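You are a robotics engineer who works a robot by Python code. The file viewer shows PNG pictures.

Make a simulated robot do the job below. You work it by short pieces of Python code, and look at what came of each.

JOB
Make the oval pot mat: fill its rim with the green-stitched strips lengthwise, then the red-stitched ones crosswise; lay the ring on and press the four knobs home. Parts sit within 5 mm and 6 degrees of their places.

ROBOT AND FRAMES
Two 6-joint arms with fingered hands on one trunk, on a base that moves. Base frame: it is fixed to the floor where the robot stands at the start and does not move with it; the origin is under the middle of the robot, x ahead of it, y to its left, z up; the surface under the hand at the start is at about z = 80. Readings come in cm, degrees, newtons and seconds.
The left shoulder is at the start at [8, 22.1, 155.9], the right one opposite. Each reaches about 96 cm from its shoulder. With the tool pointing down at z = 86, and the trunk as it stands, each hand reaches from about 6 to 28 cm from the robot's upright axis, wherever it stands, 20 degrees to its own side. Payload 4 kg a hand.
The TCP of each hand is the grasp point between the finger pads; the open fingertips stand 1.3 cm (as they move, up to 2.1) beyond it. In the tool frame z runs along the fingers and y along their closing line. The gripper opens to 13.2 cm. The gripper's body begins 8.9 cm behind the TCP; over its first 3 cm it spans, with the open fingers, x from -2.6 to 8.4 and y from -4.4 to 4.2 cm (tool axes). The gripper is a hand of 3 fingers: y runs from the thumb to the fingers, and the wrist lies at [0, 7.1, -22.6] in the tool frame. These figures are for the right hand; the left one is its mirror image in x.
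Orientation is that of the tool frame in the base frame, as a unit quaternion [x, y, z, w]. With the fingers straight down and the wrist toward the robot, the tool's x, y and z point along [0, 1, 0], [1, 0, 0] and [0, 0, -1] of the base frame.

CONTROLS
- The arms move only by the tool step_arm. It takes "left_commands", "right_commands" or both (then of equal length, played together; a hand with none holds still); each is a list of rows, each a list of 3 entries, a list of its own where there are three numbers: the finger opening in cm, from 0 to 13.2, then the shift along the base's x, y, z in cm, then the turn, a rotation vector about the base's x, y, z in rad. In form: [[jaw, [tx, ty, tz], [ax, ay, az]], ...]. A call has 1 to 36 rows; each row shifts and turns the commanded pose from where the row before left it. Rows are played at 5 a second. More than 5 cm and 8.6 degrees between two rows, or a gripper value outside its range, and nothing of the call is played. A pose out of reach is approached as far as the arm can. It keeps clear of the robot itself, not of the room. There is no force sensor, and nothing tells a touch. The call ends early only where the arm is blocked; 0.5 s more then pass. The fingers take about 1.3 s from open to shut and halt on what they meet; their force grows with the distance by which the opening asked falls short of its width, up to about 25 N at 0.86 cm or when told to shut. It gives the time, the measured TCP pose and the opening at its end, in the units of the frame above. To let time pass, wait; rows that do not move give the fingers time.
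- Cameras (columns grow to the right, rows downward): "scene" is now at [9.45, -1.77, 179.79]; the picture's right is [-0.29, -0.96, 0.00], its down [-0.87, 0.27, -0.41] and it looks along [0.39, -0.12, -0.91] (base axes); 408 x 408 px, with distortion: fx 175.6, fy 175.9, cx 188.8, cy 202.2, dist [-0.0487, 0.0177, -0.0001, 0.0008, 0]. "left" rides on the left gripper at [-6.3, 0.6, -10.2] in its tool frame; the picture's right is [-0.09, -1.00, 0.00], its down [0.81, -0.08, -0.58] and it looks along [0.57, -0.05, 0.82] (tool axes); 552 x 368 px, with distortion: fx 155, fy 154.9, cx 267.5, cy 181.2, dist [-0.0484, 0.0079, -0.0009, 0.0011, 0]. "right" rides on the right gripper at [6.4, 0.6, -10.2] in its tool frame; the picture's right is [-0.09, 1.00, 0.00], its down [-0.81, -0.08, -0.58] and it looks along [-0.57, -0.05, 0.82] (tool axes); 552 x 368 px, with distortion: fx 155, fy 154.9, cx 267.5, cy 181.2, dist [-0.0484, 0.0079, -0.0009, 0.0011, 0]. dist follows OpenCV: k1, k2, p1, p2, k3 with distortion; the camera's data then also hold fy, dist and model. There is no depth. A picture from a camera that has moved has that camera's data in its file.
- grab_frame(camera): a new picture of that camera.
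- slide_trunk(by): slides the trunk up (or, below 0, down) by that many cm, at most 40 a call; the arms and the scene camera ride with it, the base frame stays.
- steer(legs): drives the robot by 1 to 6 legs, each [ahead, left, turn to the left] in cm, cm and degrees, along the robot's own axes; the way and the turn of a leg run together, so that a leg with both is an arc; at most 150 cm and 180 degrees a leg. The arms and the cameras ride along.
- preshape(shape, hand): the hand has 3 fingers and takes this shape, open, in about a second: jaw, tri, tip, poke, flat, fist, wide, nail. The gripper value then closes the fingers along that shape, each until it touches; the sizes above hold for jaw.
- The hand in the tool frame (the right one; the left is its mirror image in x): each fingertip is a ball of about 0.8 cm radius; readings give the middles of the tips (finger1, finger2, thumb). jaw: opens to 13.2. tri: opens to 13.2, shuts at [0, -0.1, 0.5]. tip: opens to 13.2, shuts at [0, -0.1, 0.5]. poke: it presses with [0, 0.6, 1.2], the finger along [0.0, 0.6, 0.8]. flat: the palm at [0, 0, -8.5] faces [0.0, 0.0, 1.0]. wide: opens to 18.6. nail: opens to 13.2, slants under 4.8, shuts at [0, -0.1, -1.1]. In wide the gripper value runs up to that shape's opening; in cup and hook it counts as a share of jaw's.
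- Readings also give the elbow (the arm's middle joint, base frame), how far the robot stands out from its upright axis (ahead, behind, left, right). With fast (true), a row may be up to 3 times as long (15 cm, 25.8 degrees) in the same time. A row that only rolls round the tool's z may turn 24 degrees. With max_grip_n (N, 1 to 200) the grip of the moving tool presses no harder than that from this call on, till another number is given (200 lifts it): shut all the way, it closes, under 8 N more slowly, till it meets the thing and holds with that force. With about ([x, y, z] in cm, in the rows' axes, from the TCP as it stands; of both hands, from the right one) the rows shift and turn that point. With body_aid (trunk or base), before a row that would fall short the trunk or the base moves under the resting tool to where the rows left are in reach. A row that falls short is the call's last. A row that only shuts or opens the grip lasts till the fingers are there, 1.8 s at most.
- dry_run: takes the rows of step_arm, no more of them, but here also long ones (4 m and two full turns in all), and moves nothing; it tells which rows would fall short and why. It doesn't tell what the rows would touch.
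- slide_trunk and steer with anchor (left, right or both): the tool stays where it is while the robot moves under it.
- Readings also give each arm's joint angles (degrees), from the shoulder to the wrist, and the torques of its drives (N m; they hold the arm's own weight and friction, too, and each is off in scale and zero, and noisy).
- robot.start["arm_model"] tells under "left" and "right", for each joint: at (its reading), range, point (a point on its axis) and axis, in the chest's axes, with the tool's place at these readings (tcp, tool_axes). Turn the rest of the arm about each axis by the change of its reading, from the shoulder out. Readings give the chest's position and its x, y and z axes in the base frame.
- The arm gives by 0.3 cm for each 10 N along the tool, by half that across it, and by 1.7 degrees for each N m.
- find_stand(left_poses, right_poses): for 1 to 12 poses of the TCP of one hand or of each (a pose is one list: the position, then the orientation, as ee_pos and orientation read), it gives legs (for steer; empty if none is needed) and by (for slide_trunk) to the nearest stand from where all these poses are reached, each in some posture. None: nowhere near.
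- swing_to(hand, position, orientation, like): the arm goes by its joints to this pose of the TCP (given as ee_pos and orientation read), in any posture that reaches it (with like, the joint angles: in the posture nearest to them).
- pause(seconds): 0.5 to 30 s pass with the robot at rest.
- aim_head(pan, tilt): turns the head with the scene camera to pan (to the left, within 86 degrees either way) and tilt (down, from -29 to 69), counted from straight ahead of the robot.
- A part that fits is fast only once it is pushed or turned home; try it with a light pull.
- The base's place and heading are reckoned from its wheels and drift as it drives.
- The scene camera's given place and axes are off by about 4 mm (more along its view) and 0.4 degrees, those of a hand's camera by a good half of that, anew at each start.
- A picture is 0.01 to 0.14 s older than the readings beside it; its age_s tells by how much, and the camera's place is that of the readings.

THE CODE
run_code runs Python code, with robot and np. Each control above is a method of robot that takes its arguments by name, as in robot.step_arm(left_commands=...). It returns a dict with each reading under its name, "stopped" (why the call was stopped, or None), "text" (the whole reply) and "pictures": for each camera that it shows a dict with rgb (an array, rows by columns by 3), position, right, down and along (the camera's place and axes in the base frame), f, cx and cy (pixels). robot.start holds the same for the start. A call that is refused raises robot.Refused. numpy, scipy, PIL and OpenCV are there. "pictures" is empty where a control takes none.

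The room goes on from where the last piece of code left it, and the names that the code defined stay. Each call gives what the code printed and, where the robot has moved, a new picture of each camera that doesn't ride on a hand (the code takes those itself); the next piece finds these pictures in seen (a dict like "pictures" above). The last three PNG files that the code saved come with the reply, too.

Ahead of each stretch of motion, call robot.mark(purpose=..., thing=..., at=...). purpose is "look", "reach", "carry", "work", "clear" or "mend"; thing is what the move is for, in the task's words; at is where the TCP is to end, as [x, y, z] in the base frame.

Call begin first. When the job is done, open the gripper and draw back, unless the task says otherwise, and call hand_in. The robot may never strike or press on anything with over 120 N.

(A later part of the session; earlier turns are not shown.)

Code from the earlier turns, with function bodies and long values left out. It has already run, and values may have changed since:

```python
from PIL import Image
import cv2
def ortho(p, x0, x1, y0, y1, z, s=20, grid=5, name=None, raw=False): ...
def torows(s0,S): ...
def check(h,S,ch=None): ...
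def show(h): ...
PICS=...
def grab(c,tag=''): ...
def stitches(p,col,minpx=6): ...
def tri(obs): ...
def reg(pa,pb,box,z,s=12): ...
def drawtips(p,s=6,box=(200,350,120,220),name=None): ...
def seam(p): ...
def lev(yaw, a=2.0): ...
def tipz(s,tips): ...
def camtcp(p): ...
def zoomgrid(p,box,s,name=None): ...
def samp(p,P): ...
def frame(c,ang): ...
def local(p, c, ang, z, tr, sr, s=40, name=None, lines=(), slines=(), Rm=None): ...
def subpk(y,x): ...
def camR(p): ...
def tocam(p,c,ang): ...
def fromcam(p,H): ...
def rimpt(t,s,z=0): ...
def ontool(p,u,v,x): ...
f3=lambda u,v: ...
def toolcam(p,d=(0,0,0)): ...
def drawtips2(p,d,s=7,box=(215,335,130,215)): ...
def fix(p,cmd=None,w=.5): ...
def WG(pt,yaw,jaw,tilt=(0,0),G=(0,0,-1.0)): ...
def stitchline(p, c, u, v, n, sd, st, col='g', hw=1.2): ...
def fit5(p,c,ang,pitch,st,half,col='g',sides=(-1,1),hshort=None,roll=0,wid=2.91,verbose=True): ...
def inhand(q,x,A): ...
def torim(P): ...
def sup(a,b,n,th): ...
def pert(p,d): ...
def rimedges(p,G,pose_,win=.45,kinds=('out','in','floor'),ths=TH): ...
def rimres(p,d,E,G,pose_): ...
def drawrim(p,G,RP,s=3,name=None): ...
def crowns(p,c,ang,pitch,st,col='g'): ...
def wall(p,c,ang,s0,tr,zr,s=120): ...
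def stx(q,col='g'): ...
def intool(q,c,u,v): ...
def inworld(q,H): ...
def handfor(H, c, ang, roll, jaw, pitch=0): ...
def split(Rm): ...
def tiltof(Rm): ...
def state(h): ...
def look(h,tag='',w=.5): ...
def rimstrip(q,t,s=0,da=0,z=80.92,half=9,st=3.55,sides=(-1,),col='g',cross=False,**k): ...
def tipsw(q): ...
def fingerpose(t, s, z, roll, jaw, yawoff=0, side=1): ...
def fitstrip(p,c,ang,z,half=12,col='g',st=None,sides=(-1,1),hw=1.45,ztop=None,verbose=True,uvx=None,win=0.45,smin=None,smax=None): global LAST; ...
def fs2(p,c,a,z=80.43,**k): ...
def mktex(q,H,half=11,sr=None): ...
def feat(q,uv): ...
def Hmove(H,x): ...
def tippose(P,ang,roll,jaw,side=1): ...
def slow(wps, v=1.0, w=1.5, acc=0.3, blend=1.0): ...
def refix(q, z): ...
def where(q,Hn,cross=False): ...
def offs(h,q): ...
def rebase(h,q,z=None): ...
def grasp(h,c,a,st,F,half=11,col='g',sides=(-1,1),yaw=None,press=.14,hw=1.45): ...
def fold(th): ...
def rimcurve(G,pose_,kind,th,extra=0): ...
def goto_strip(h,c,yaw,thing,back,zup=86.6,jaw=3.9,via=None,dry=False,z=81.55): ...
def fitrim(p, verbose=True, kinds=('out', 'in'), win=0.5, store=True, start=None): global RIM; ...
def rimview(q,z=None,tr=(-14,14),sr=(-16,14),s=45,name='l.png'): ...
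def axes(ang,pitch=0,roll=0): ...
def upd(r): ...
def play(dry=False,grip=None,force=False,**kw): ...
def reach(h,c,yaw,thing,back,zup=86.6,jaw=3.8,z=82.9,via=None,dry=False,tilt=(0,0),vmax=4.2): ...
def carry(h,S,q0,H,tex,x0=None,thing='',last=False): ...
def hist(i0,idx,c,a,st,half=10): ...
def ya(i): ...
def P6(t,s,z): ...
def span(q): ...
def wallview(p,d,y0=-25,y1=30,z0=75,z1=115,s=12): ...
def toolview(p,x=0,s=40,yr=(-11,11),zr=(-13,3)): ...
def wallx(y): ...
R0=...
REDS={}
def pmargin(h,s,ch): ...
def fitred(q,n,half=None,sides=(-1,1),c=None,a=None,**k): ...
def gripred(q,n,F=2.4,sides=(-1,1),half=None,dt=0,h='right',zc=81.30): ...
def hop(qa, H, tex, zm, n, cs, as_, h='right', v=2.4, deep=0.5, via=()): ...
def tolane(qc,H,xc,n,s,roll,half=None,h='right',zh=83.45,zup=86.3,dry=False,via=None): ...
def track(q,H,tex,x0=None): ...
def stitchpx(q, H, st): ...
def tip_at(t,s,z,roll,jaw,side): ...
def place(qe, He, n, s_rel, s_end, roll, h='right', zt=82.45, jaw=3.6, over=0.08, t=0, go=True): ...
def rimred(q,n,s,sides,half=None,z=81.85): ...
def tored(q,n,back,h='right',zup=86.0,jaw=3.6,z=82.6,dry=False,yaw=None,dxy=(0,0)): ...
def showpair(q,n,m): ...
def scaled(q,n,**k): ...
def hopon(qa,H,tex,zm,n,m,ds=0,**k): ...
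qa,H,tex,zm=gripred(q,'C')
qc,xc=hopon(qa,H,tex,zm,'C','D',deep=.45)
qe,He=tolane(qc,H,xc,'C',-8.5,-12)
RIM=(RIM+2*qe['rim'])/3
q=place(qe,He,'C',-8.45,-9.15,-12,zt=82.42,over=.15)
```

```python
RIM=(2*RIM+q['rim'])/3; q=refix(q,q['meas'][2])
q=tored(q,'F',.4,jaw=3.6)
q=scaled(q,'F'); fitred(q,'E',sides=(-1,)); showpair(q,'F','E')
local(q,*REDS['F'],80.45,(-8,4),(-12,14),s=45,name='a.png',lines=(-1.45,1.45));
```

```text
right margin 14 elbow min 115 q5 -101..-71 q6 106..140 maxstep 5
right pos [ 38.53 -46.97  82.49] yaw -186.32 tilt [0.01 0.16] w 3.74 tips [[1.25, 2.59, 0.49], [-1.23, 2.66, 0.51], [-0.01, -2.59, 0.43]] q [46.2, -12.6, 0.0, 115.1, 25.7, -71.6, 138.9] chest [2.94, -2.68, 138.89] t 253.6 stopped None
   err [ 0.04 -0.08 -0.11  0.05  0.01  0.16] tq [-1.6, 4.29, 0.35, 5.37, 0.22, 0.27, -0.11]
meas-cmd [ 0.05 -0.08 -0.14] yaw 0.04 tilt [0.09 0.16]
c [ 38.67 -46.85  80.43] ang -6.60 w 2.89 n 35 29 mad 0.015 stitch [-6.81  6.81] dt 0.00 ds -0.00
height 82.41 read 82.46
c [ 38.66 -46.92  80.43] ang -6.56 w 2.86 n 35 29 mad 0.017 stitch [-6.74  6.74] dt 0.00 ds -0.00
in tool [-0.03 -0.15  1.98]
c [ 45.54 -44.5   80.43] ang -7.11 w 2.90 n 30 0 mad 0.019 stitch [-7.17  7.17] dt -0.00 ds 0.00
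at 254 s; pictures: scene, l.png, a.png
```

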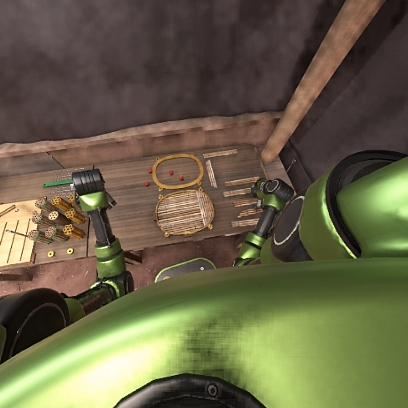

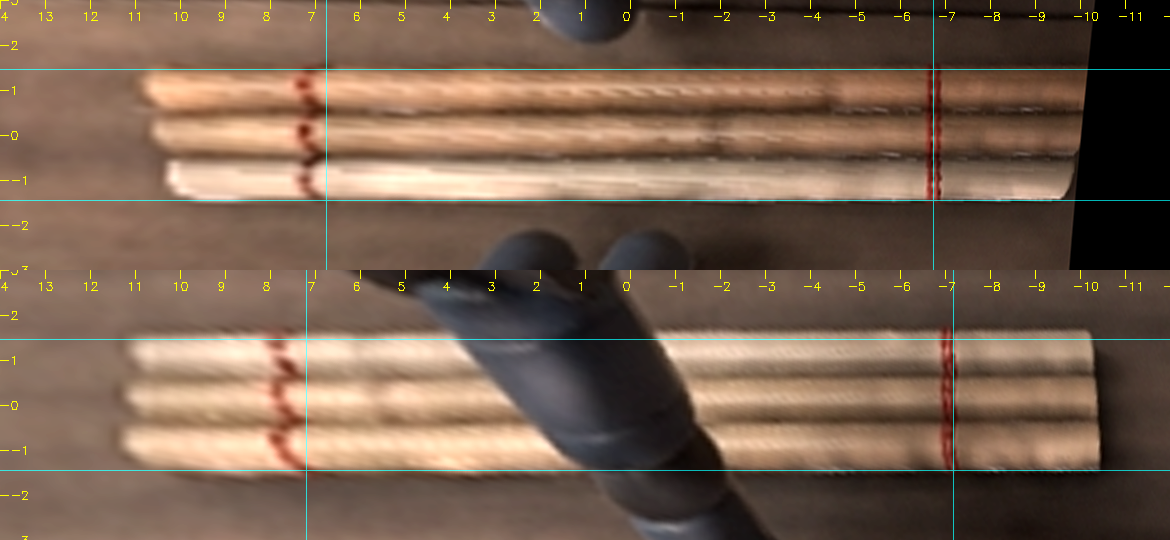

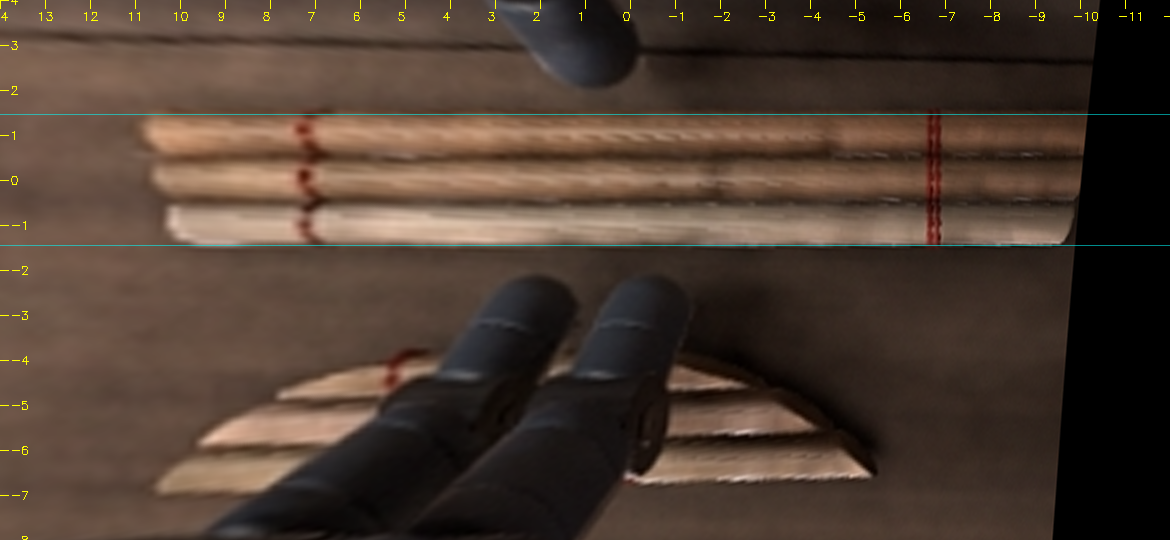

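```python
cE,aE=REDS['E']; REDS['E']=(cE+[.05,0,0],aE)
qa,H,tex,zm=gripred(q,'F')
qc,xc=hopon(qa,H,tex,zm,'F','E',ds=-.5,deep=.42)
assert .25<xc[2]<.8
qe,He=tolane(qc,H,xc,'F',-5.5,-12); print(stitchpx(qe,He,R0['F'][2]),stitchpx(qe,Hmove(H,xc),R0['F'][2]))
rimview(qe,z=82.2,sr=(-17,8),s=42);
```

```text
right pos [ 38.76 -46.83  81.38] yaw -186.32 tilt [0.01 0.16] w 2.8 tips [[1.22, 2.18, 0.51], [-1.17, 2.21, 0.52], [0.01, -2.31, 0.31]] q [45.9, -12.6, 0.0, 113.5, 25.8, -70.0, 138.3] chest [2.94, -2.67, 138.9] t 255.2 stopped None
   err [0.13 0.08 0.08 0.23 0.01 0.16] tq [-0.85, 3.0, 0.54, 4.84, 0.12, 0.1, -0.23]
meas-cmd [0.16 0.07 0.17] yaw 0.22 tilt [0.06 0.18]
c [ 38.73 -46.91  80.43] ang -6.35 w 2.88 n 31 31 mad 0.014 stitch [-6.76  6.76] dt 0.00 ds 0.00
in tool [ 0.03 -0.02  1.02] span 4.51 zmeas 81.47
8 rows
right margin 21 elbow min 108 q5 -70..-66 q6 139..151 maxstep 3
right pos [ 45.38 -45.06  82.07] yaw -187.38 tilt [-0.09 -0.08] w 2.75 tips [[1.19, 2.07, 0.5], [-1.17, 2.21, 0.52], [0.04, -2.17, 0.31]] q [35.3, -6.7, 0.0, 109.1, 19.1, -66.9, 150.3] chest [2.96, -2.67, 138.9] t 257.4 stopped None
   err [-0.18 -0.09  0.17 -0.29 -0.15 -0.25] tq [-0.7, 4.43, 0.4, 4.57, 0.16, 0.31, -0.23]
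meas-cmd [-0.11 -0.09  0.23] yaw -0.28 tilt [-0.12 -0.21]
in hand: across -0.03 along -0.01 up 0.29 pitch 0.2 roll -0.3 turn -0.0  rms 0.036
span 4.31
16 rows
right margin 15 elbow min 110 q5 -100..-68 q6 112..151 maxstep 5
right pos [ 42.55 -16.87  84.12] yaw -95.88 tilt [-12.36   0.98] w 2.71 tips [[1.19, 2.07, 0.5], [-1.22, 2.08, 0.51], [-0.01, -2.34, 0.37]] q [-10.3, -8.6, 0.0, 115.9, 26.6, -97.9, 112.0] chest [2.97, -2.63, 138.89] t 261.1 stopped None
   err [-0.21  0.13 -0.04 -0.12  0.08 -0.08] tq [-0.87, 4.11, 1.08, 4.94, 0.25, 0.28, -0.3]
meas-cmd [-0.07 -0.03 -0.06] yaw -0.06 tilt [ 0.02 -0.01]
in hand: across 0.16 along -0.00 up -0.15 pitch 0.7 roll 1.8 turn 0.2  rms 0.087
span 4.42
rim [ 43.42 -11.71  -5.13] moved [ 0.07 -0.02  0.71] cam dz, lean [ 0.09  0.02 -0.  ] n 73 sd [0.07 0.06 0.77 0.03] mad 0.18
held part: t,s [-0.03 -5.39] z 83.33 turn -0.04 roll -13.8 pitch 0.7
[(array([ 1.12, -7.48]), np.float64(84.18)), (array([-1.29, -7.49]), np.float64(84.16)), (array([-0.08, -3.14]), np.float64(83.35))]
[-0.02  0.03] [-0.02 -0.05]
at 261 s; pictures: scene, l.png
```

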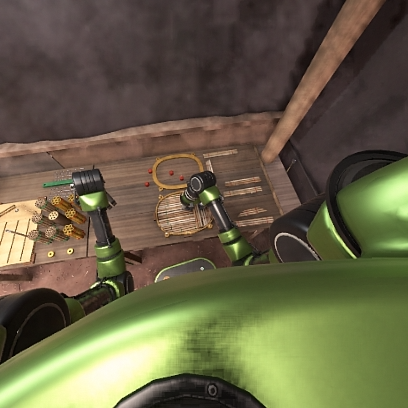

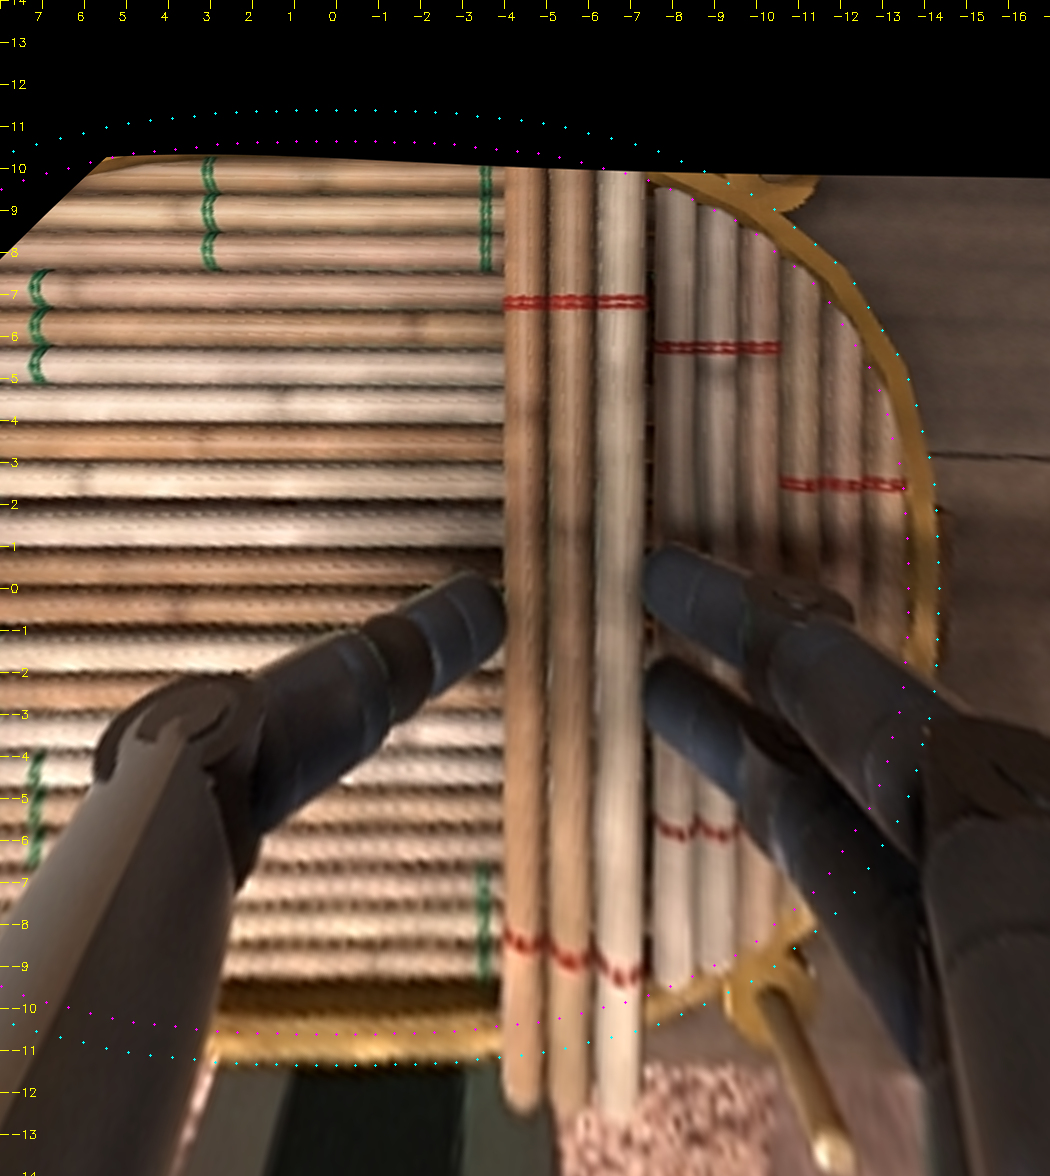

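```python
RIM=np.array([43.37,-11.70,-5.75]); He=Hmove(He,np.array([-.05,0,.05,-.5,-.8,0]))
q=place(qe,He,'F',-5.45,-6.17,-12,zt=82.42,over=.15)
rimred(q,'F',-6.1,(1,))
rimview(q,z=82.2,sr=(-17,8),s=42);
```

```text
right margin 17 elbow min 114 q5 -98..-96 q6 109..111 maxstep 1
right pos [ 42.74 -18.02  83.3 ] yaw -95.76 tilt [-11.44   0.92] w 3.63 tips [[1.21, 2.6, 0.45], [-1.2, 2.51, 0.5], [-0.03, -2.69, 0.41]] q [-7.8, -9.1, 0.0, 115.2, 27.8, -97.6, 109.4] chest [2.94, -2.59, 138.89] t 263.8 stopped None
   err [ 0.02  0.15 -0.07 -0.01  0.5  -0.28] tq [-1.11, 2.97, 0.71, 3.27, -0.17, 0.0, -0.18]
meas-cmd [ 0.05  0.15 -0.  ] yaw -0.02 tilt [ 0.44 -0.27]
rim [ 43.42 -11.78  -5.39] moved [ 0.05 -0.08  0.36] cam dz, lean [ 0.17  0.05 -0.  ] n 72 sd [0.07 0.06 0.76 0.03] mad 0.22
[(array([ 1.23, -9.05]), np.float64(83.62)), (array([-1.18, -8.97]), np.float64(83.54)), (array([-0.01, -3.86]), np.float64(82.6))]
c [ 42.67 -17.79  81.85] ang 83.64 w 2.90 n 0 26 mad 0.030 stitch [-6.84  6.83] dt 0.02 ds -0.00
   in the rim as seen here: t -0.19 s -6.05 turn -0.97
at 264 s; pictures: scene, l.png
```

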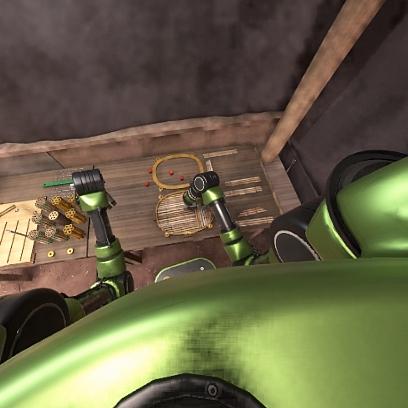

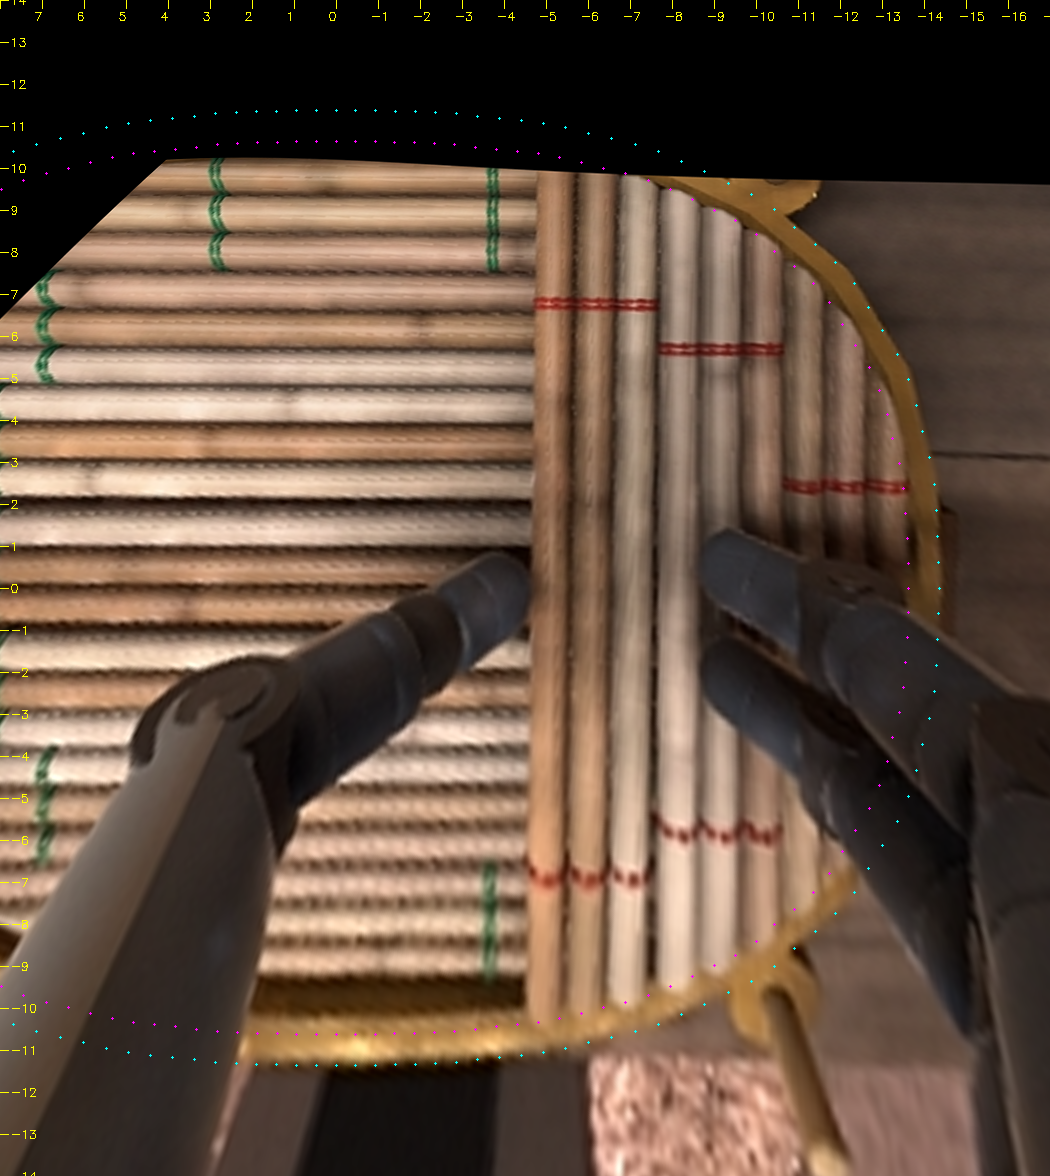

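```python
q=refix(q,q['meas'][2])
q=tored(q,'G',.4,jaw=3.6)
q=refix(q,q['meas'][2]-.04)
c,a=fitred(q,'G',half=6.5,sides=(-1,)); print(intool(q,c,*frame(0,a))[0].round(2)); print(REDS['E']); fitred(q,'E',sides=(-1,)); fitred(q,'Hh',sides=(1,)); showpair(q,'G','E')
local(q,*REDS['G'],80.45,(-9,4),(-12,14),s=45,name='a.png',lines=(-1.45,1.45));
```

```text
right margin 16 elbow min 115 q5 -99..-72 q6 110..135 maxstep 6
right pos [ 33.57 -43.94  82.42] yaw -185.03 tilt [0.03 0.65] w 3.66 tips [[1.21, 2.6, 0.45], [-1.2, 2.51, 0.5], [-0.03, -2.69, 0.41]] q [49.2, -21.0, 0.0, 121.9, 27.6, -72.3, 134.1] chest [2.92, -2.65, 138.89] t 267.5 stopped None
   err [-0.08 -0.02 -0.18  0.01  0.03  0.65] tq [-1.83, 1.4, 0.17, 5.41, 0.37, 0.41, -0.19]
meas-cmd [ 0.03  0.1  -0.12] yaw 0.06 tilt [0.02 0.59]
c [ 33.68 -44.08  80.43] ang -5.46 w 2.90 n 25 0 mad 0.011 stitch [-2.46  2.46] dt 0.00 ds 0.00
[ 0.2  -0.05  2.  ]
(array([ 45.59326884, -44.50076818,  80.43      ]), np.float64(-7.1081945387355))
c [ 45.43 -44.55  80.43] ang -7.60 w 2.90 n 26 0 mad 0.102 stitch [-7.19   nan] dt 0.02 ds 0.00
c [ 28.21 -42.18  80.43] ang -12.25 w 2.90 n 0 27 mad 0.046 stitch [-7.3   7.31] dt 0.01 ds 0.00
at 267 s; pictures: scene, l.png, a.png
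```

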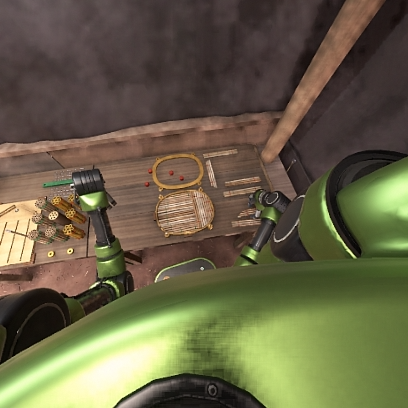

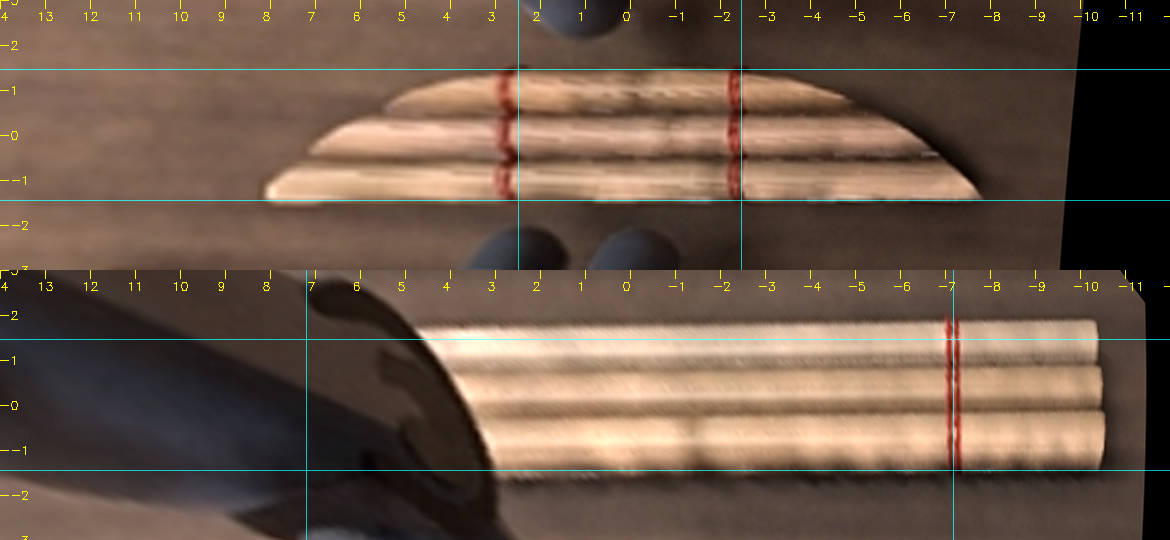

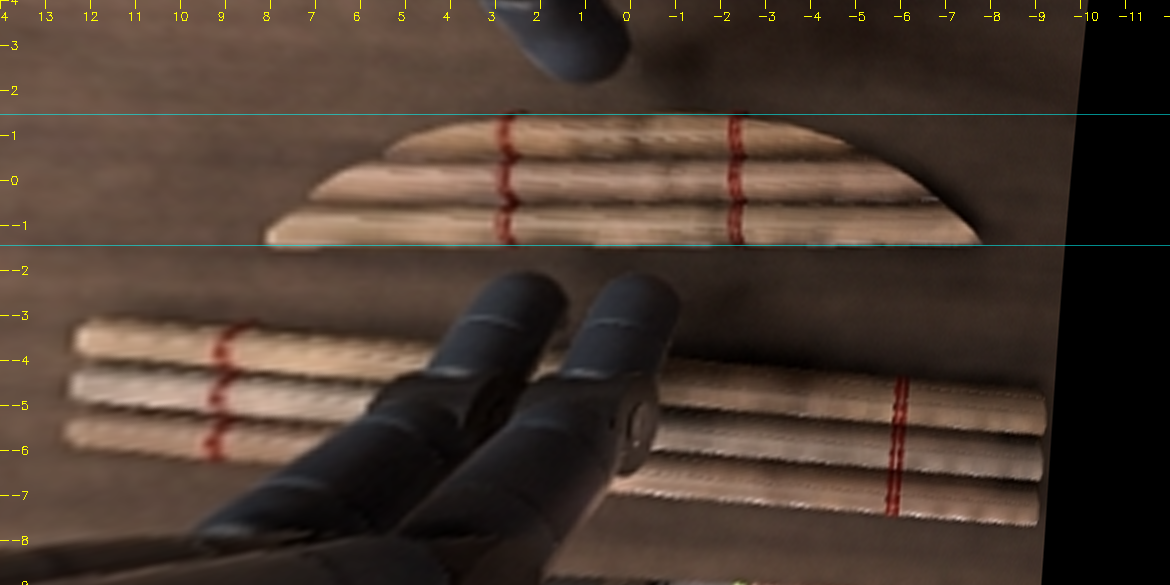

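```python
REDS['E']=(np.array([45.55,-44.5,80.43]),-7.05); REDS['Hh']=(np.array([28.35,-42.1,80.43]),-10.1)
qa,H,tex,zm=gripred(q,'G',sides=(-1,),half=4.2)
qc,xc=hopon(qa,H,tex,zm,'G','E',ds=2,deep=.48,v=2.8); print(stitchpx(qc,Hmove(H,xc),2.48))
assert .25<xc[2]<.8
Hd=Hmove(H,xc)
qe,He=tolane(qc,H,xc,'G',11.3,12,half=4.2); print(stitchpx(qe,He,2.48),stitchpx(qe,Hd,2.48))
rimview(qe,z=82.2,sr=(-8,17),s=42);
```

```text
right pos [ 33.42 -44.13  81.39] yaw -185.51 tilt [ 0.15 -0.17] w 2.8 tips [[1.2, 2.13, 0.47], [-1.17, 2.03, 0.51], [-0.05, -2.35, 0.38]] q [50.4, -21.1, 0.0, 120.1, 29.0, -70.7, 132.5] chest [2.92, -2.64, 138.89] t 269.0 stopped None
   err [-0.23 -0.06  0.09 -0.05  0.15 -0.17] tq [-1.1, 1.08, 0.38, 4.2, 0.0, 0.02, -0.11]
meas-cmd [-0.08 -0.06  0.11] yaw -0.03 tilt [ 0.21 -0.14]
c [ 33.67 -43.94  80.43] ang -5.98 w 2.90 n 11 0 mad 0.003 stitch [-2.49  2.48] dt -0.00 ds -0.00
in tool [-0.16 -0.04  1.02] span 4.43 zmeas 81.41
10 rows
right margin 18 elbow min 109 q5 -70..-65 q6 134..154 maxstep 4
right pos [ 45.6  -42.8   81.86] yaw -186.49 tilt [ 0.16 -0.01] w 2.68 tips [[1.2, 2.13, 0.47], [-1.17, 2.03, 0.51], [-0.05, -2.07, 0.37]] q [31.9, -8.3, 0.0, 110.1, 17.7, -65.6, 152.5] chest [2.97, -2.68, 138.89] t 271.7 stopped None
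   err [-0.18 -0.12  0.08  0.07 -0.05  0.14] tq [-1.27, 4.44, 0.26, 5.02, 0.19, 0.39, -0.15]
meas-cmd [-0.08 -0.1   0.01] yaw 0.07 tilt [-0.1   0.13]
in hand: across -0.05 along 0.04 up 0.60 pitch 0.5 roll 0.1 turn -1.2  rms 0.044
span 4.15
[-0.02  0.01]
17 rows
right margin 18 elbow min 106 q5 -81..-67 q6 114..154 maxstep 4
right pos [44.82 -0.49 83.74] yaw -94.03 tilt [12.12 -1.46] w 2.69 tips [[1.18, 2.1, 0.47], [-1.21, 1.95, 0.43], [-0.05, -2.07, 0.37]] q [-20.9, -4.5, 0.0, 106.2, 46.9, -78.0, 114.4] chest [2.98, -2.62, 138.89] t 275.6 stopped None
   err [ 0.12  0.06 -0.13  0.01  0.03  0.03] tq [-1.13, 5.58, 0.36, 5.35, 0.65, 0.38, -0.3]
meas-cmd [ 0.13 -0.01 -0.13] yaw 0.09 tilt [0.02 0.02]
in hand: across 0.23 along 0.27 up -0.46 pitch 4.5 roll -0.4 turn -0.3  rms 0.109
span 4.1
rim [ 43.23 -11.64  -5.79] moved [-0.14  0.06 -0.04] cam dz, lean [-0.    0.   -0.01] n 50 sd [0.08 0.06 0.84 0.06] mad 0.13
held part: t,s [-0.2  11.62] z 82.98 turn 0.80 roll 12.4 pitch 4.5
[(array([1.52, 9.31]), np.float64(82.91)), (array([-0.87,  9.37]), np.float64(82.95)), (array([ 0.16, 13.32]), np.float64(83.87))]
[-0.01  0.  ] [-0.03 -0.  ]
at 276 s; pictures: scene, l.png
```

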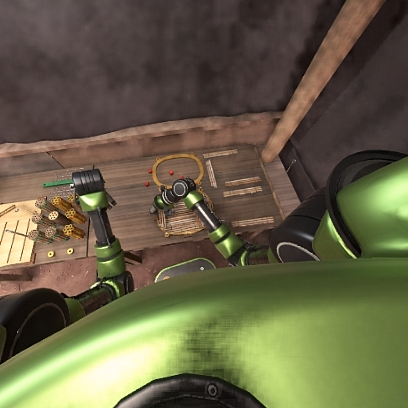

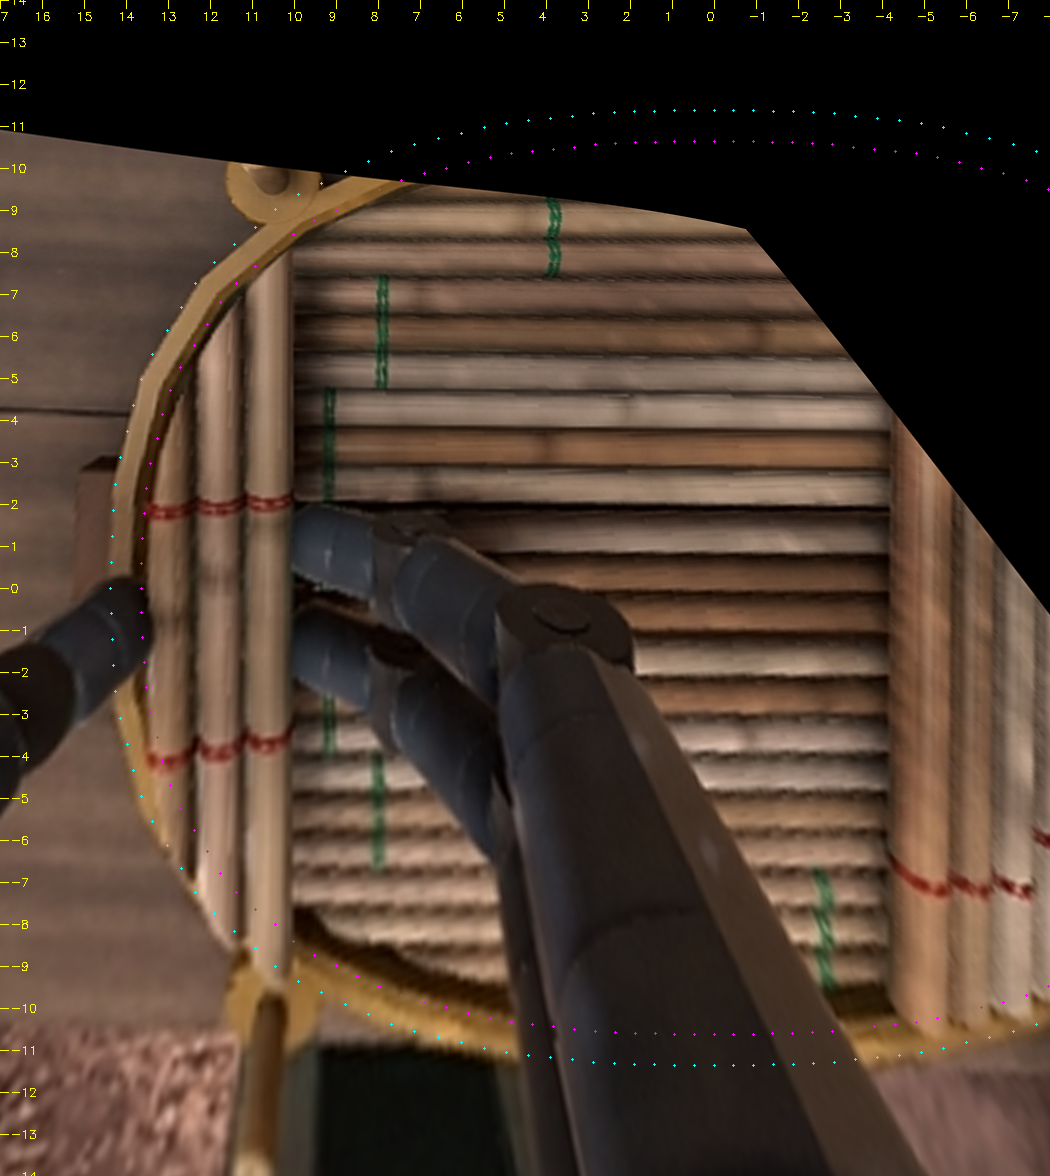

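```python
RIM=np.array([43.26,-11.65,-5.75]); He=Hmove(Hd,np.array([0.02,0,-.03,0,0,0])); where(qe,He,cross=True)
q=place(qe,He,'G',11.35,12.15,12,zt=82.42,over=.1)
rimred(q,'G',12.1,(-1,),half=6)
rimview(q,z=82.2,sr=(-8,17),s=42);
```

```text
held part: t,s [ 0.18 11.29] z 83.36 turn 0.09 roll 12.0 pitch 0.0
right margin 37 elbow min 104 q5 -78..-75 q6 114..117 maxstep 1
right pos [44.48  0.84 83.43] yaw -95.65 tilt [11.79 -1.16] w 3.68 tips [[1.16, 2.57, 0.46], [-1.19, 2.55, 0.55], [0.0, -2.64, 0.38]] q [-23.2, -4.1, 0.0, 105.4, 45.3, -75.4, 117.4] chest [2.97, -2.64, 138.89] t 278.1 stopped None
   err [-0.02  0.14  0.08  0.1  -0.15  0.05] tq [-2.2, 6.37, -0.07, 5.33, 0.62, 0.57, -0.14]
meas-cmd [0.03 0.03 0.05] yaw 0.11 tilt [-0.24  0.12]
rim [ 43.23 -11.57  -5.85] moved [-0.03  0.08 -0.1 ] cam dz, lean [0.03 0.01 0.01] n 65 sd [0.08 0.05 0.73 0.06] mad 0.15
[(array([ 1.17, 10.01]), np.float64(82.43)), (array([-1.18, 10.04]), np.float64(82.35)), (array([ 0.01, 15.09]), np.float64(83.57))]
c [44.37  0.78 81.85] ang 84.01 w 2.90 n 16 0 mad 0.016 stitch [-2.51  2.51] dt 0.05 ds -0.00
   in the rim as seen here: t -0.12 s 12.41 turn -0.14
at 278 s; pictures: scene, l.png
```

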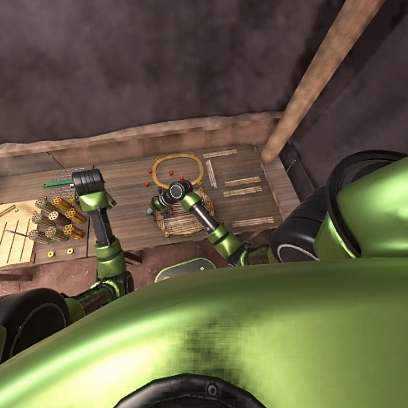

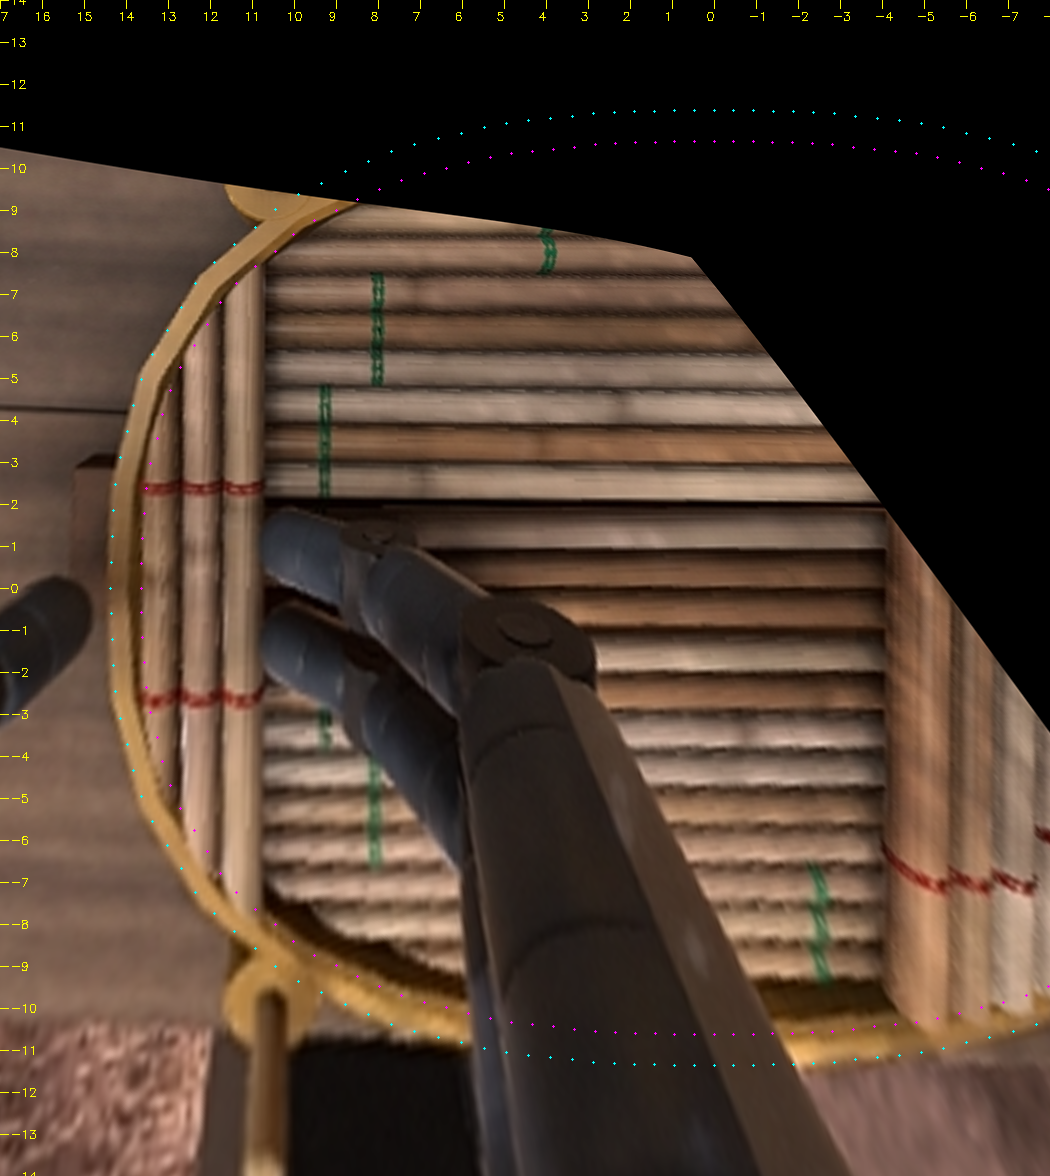

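```python
qlast=q
idx=[i for i,p in enumerate(PICS) if p['cam']=='right' and p['tag'] in('deep','stand2','C')]; print([(i,PICS[i]['tag']) for i in idx])
pa=fix(PICS[idx[1]]); pb=fix(PICS[idx[0]])
R0['X']=(None,None,5.69,8); REDS['X']=(np.array([61.4,-32.2,80.43]),83.5)
fitred(pa,'X',sides=(-1,)); 
Image.fromarray(np.hstack([ortho(p,48,82,-38,-16,80.6,30,2,None) for p in (pa,pb)])).save('a.png')
```

```text
[(113, 'stand2'), (117, 'deep'), (120, 'C'), (122, 'deep'), (127, 'deep'), (132, 'deep')]
c [ 61.31 -31.88  80.43] ang 83.31 w 2.90 n 17 0 mad 0.042 stitch [-5.67  5.67] dt -0.02 ds -0.00
at 278 s; pictures: a.png
```

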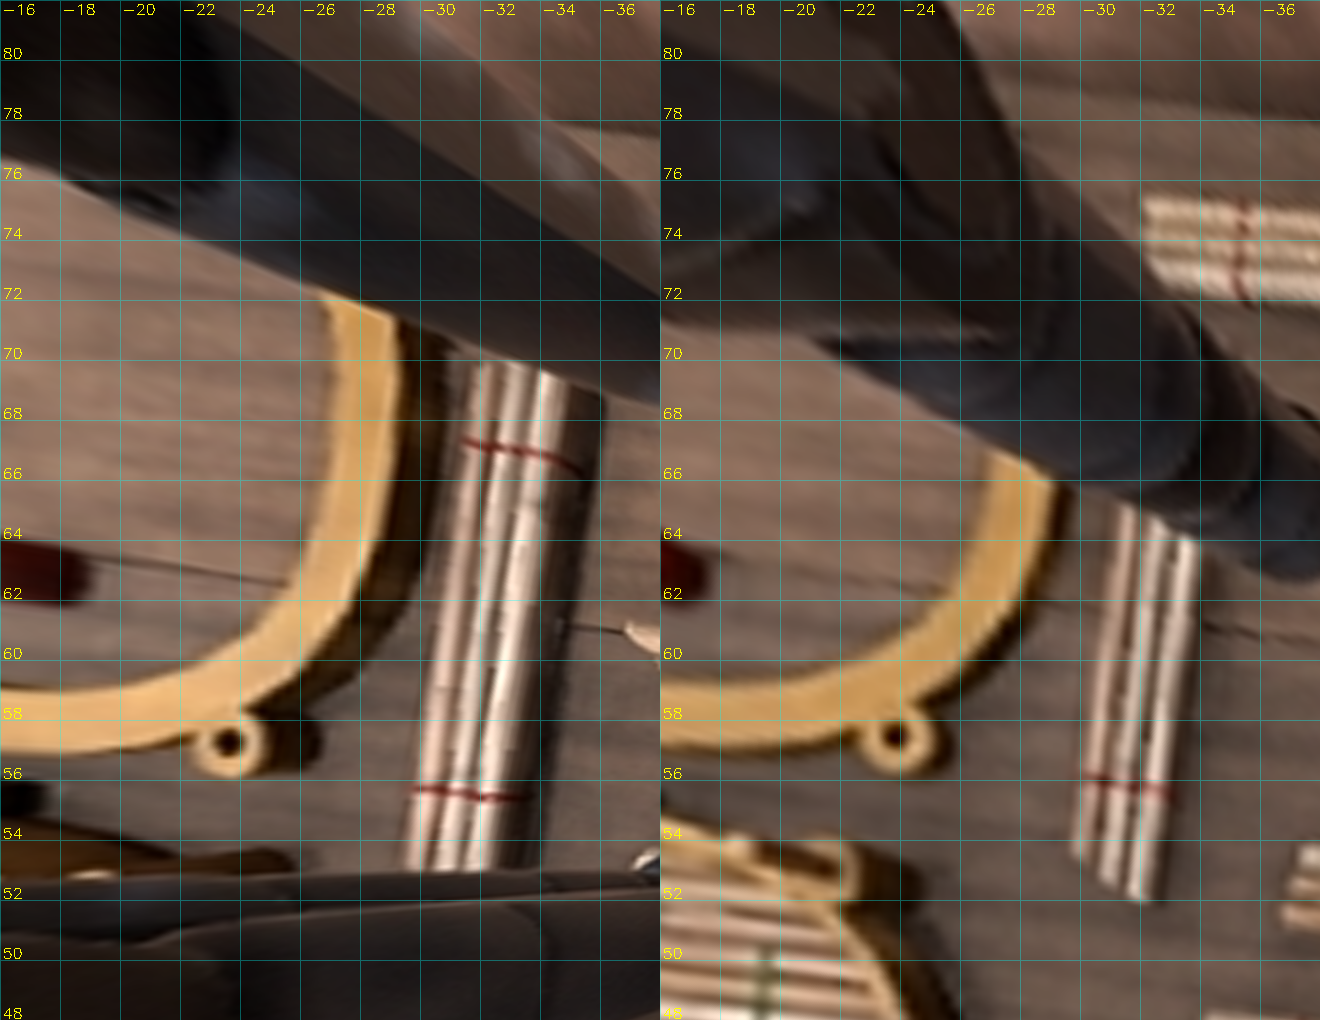

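```python
REDS['X']=(np.array([61.35,-32.2,80.43]),83.3)
q=tored(qlast,'X',-.4,jaw=3.6,zup=86.3)
q=refix(q,q['meas'][2]-.04)
q=scaled(q,'X')
c,a=REDS['X']
im=local(q,c,a,80.95,(-4,10),(-12,12),s=50,lines=(-1.45,1.45))
Image.fromarray(np.clip(im*1.2,0,255).astype(np.uint8)).save('l.png')
```

```text
right margin 12 elbow min 73 q5 -103..-77 q6 86..118 maxstep 7
right pos [ 61.17 -32.48  82.38] yaw -96.65 tilt [ 0.34 -0.13] w 3.68 tips [[1.16, 2.57, 0.46], [-1.2, 2.5, 0.42], [0.0, -2.64, 0.38]] q [16.8, 21.4, 0.0, 74.8, 40.5, -101.1, 86.2] chest [3.04, -2.64, 138.74] t 281.0 stopped None
   err [-0.18 -0.28 -0.22  0.05  0.34 -0.13] tq [-1.03, 11.74, 0.4, 4.74, 0.45, 0.05, -0.29]
meas-cmd [-0.1  -0.34 -0.19] yaw 0.06 tilt [ 0.28 -0.04]
c [ 61.22 -32.05  80.43] ang 81.91 w 2.80 n 31 31 mad 0.016 stitch [-5.65  5.64] dt 0.00 ds -0.00
height 82.46 read 82.41
c [ 61.17 -32.04  80.43] ang 81.91 w 2.83 n 31 31 mad 0.015 stitch [-5.69  5.69] dt -0.00 ds -0.00
in tool [-0.17 -0.3   2.03]
at 281 s; pictures: scene, l.png
```

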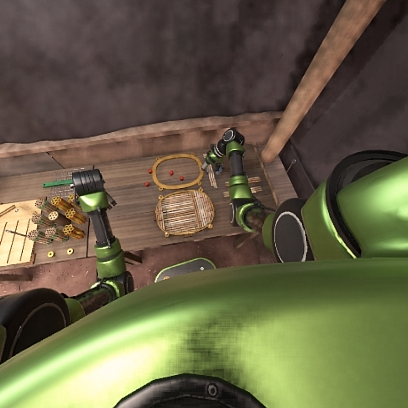

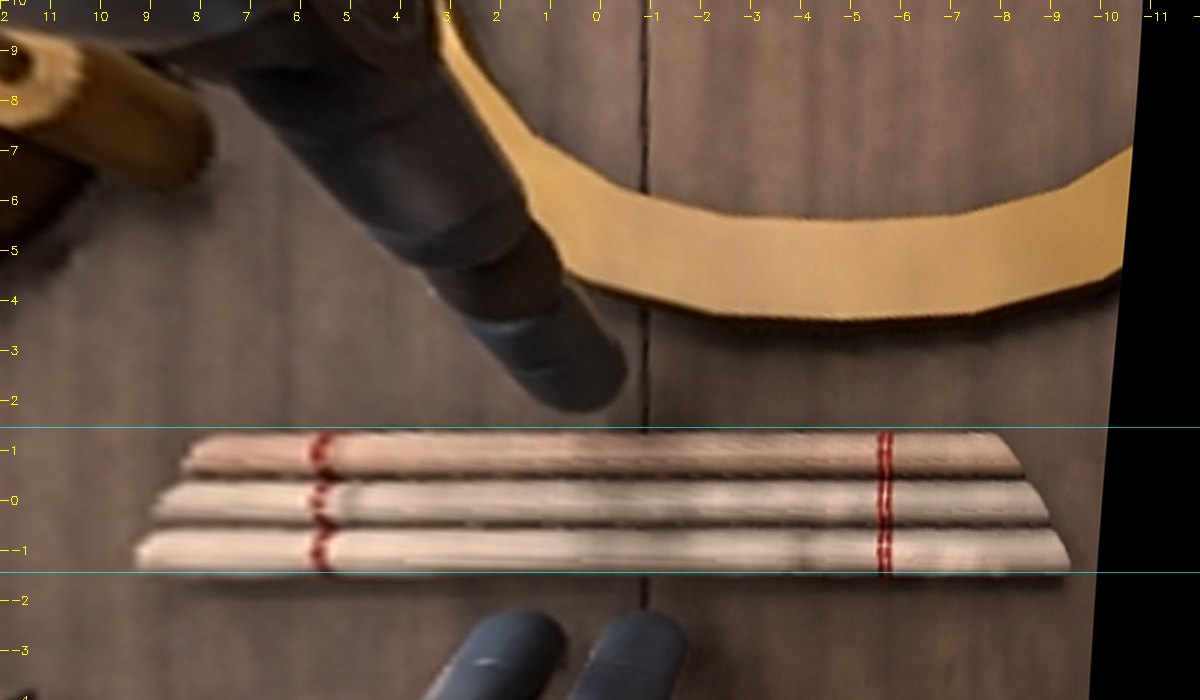

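```python
uX,vX=frame(0,a); cs=c+4.65*uX-4.5*vX; QX=q
qa,H,tex,zm=gripred(q,'X')
qc,xc=hop(qa,H,tex,zm,'X',cs,a,deep=.48); print(stitchpx(qc,Hmove(H,xc),5.69))
Image.fromarray(np.clip(cv2.resize(qc['rgb'],None,fx=2,fy=2,interpolation=cv2.INTER_CUBIC)*1.2,0,255).astype(np.uint8)).save('a.png')
Hd=Hmove(H,xc)
tolane(qc,H,xc,'X',8.5,12,dry=True);
```

```text
right pos [ 60.94 -32.01  81.36] yaw -98.26 tilt [ 0. -0.] w 2.9 tips [[1.16, 2.2, 0.49], [-1.2, 2.09, 0.46], [-0.01, -2.29, 0.44]] q [16.3, 20.6, 0.0, 74.3, 40.1, -98.8, 86.9] chest [2.99, -2.6, 138.75] t 282.5 stopped None
   err [-0.22  0.06  0.06 -0.17  0.   -0.  ] tq [0.14, 10.19, 0.19, 4.32, -0.08, 0.02, -0.24]
meas-cmd [-0.1   0.07  0.13] yaw -0.09 tilt [-0.02  0.1 ]
c [ 61.2  -31.92  80.43] ang 81.21 w 2.92 n 24 31 mad 0.009 stitch [-5.71  5.71] dt 0.00 ds -0.00
in tool [ 0.07 -0.13  1.02] span 4.44 zmeas 81.43
8 rows
right margin 17 elbow min 61 q5 -98..-93 q6 87..89 maxstep 4
right pos [ 66.34 -28.04  81.93] yaw -97.68 tilt [-0.1   0.24] w 2.76 tips [[1.16, 2.1, 0.47], [-1.2, 2.09, 0.46], [-0.03, -2.22, 0.41]] q [10.7, 28.3, 0.0, 63.2, 39.8, -93.1, 88.8] chest [3.18, -2.74, 138.67] t 284.8 stopped None
   err [ 0.15  0.15  0.13 -0.21 -0.08  0.13] tq [-1.12, 12.11, 0.59, 5.38, 0.41, 0.07, -0.22]
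meas-cmd [0.12 0.03 0.14] yaw -0.19 tilt [-0.18  0.18]
in hand: across -0.04 along 0.04 up 0.42 pitch -0.1 roll -0.5 turn 0.0  rms 0.035
span 4.31
[-0.02  0.02]
14 rows
[[ 66.2 -28.2  82.9 -97.6  -0.1   0.2   2.3]
 [ 65.  -26.8  83.9 -97.4  -0.1   0.2   2.3]
 [ 63.1 -24.6  84.5 -97.2  -0.1   0.2   2.3]
 [ 61.1 -22.4  85.2 -97.   -0.1   0.2   2.3]
 [ 59.1 -20.2  85.7 -96.8   0.3   0.2   2.3]
 [ 57.1 -17.9  85.8 -96.6   1.7   0.    2.3]
 [ 55.1 -15.7  85.9 -96.3   3.2  -0.1   2.3]
 [ 53.1 -13.4  86.  -96.1   4.7  -0.3   2.3]
 [ 51.  -11.2  86.  -95.9   6.2  -0.4   2.3]
 [ 49.   -8.9  86.1 -95.7   7.7  -0.6   2.3]
 [ 47.   -6.7  86.2 -95.4   9.2  -0.8   2.3]
 [ 45.   -4.4  86.3 -95.2  10.7  -0.9   2.3]
 [ 44.1  -3.4  85.1 -95.1  11.4  -1.    2.3]
 [ 44.1  -3.4  84.  -95.1  11.4  -1.    2.3]]
right margin 17 elbow min 64 q5 -98..-81 q6 90..116 maxstep 7
every row is in reach
right fingertips at the last pose, as now bent (base frame): [[45.0, -5.3, 83.1], [42.6, -5.1, 83.1], [44.2, -1.1, 84.1]]
at 285 s; pictures: scene, a.png
```

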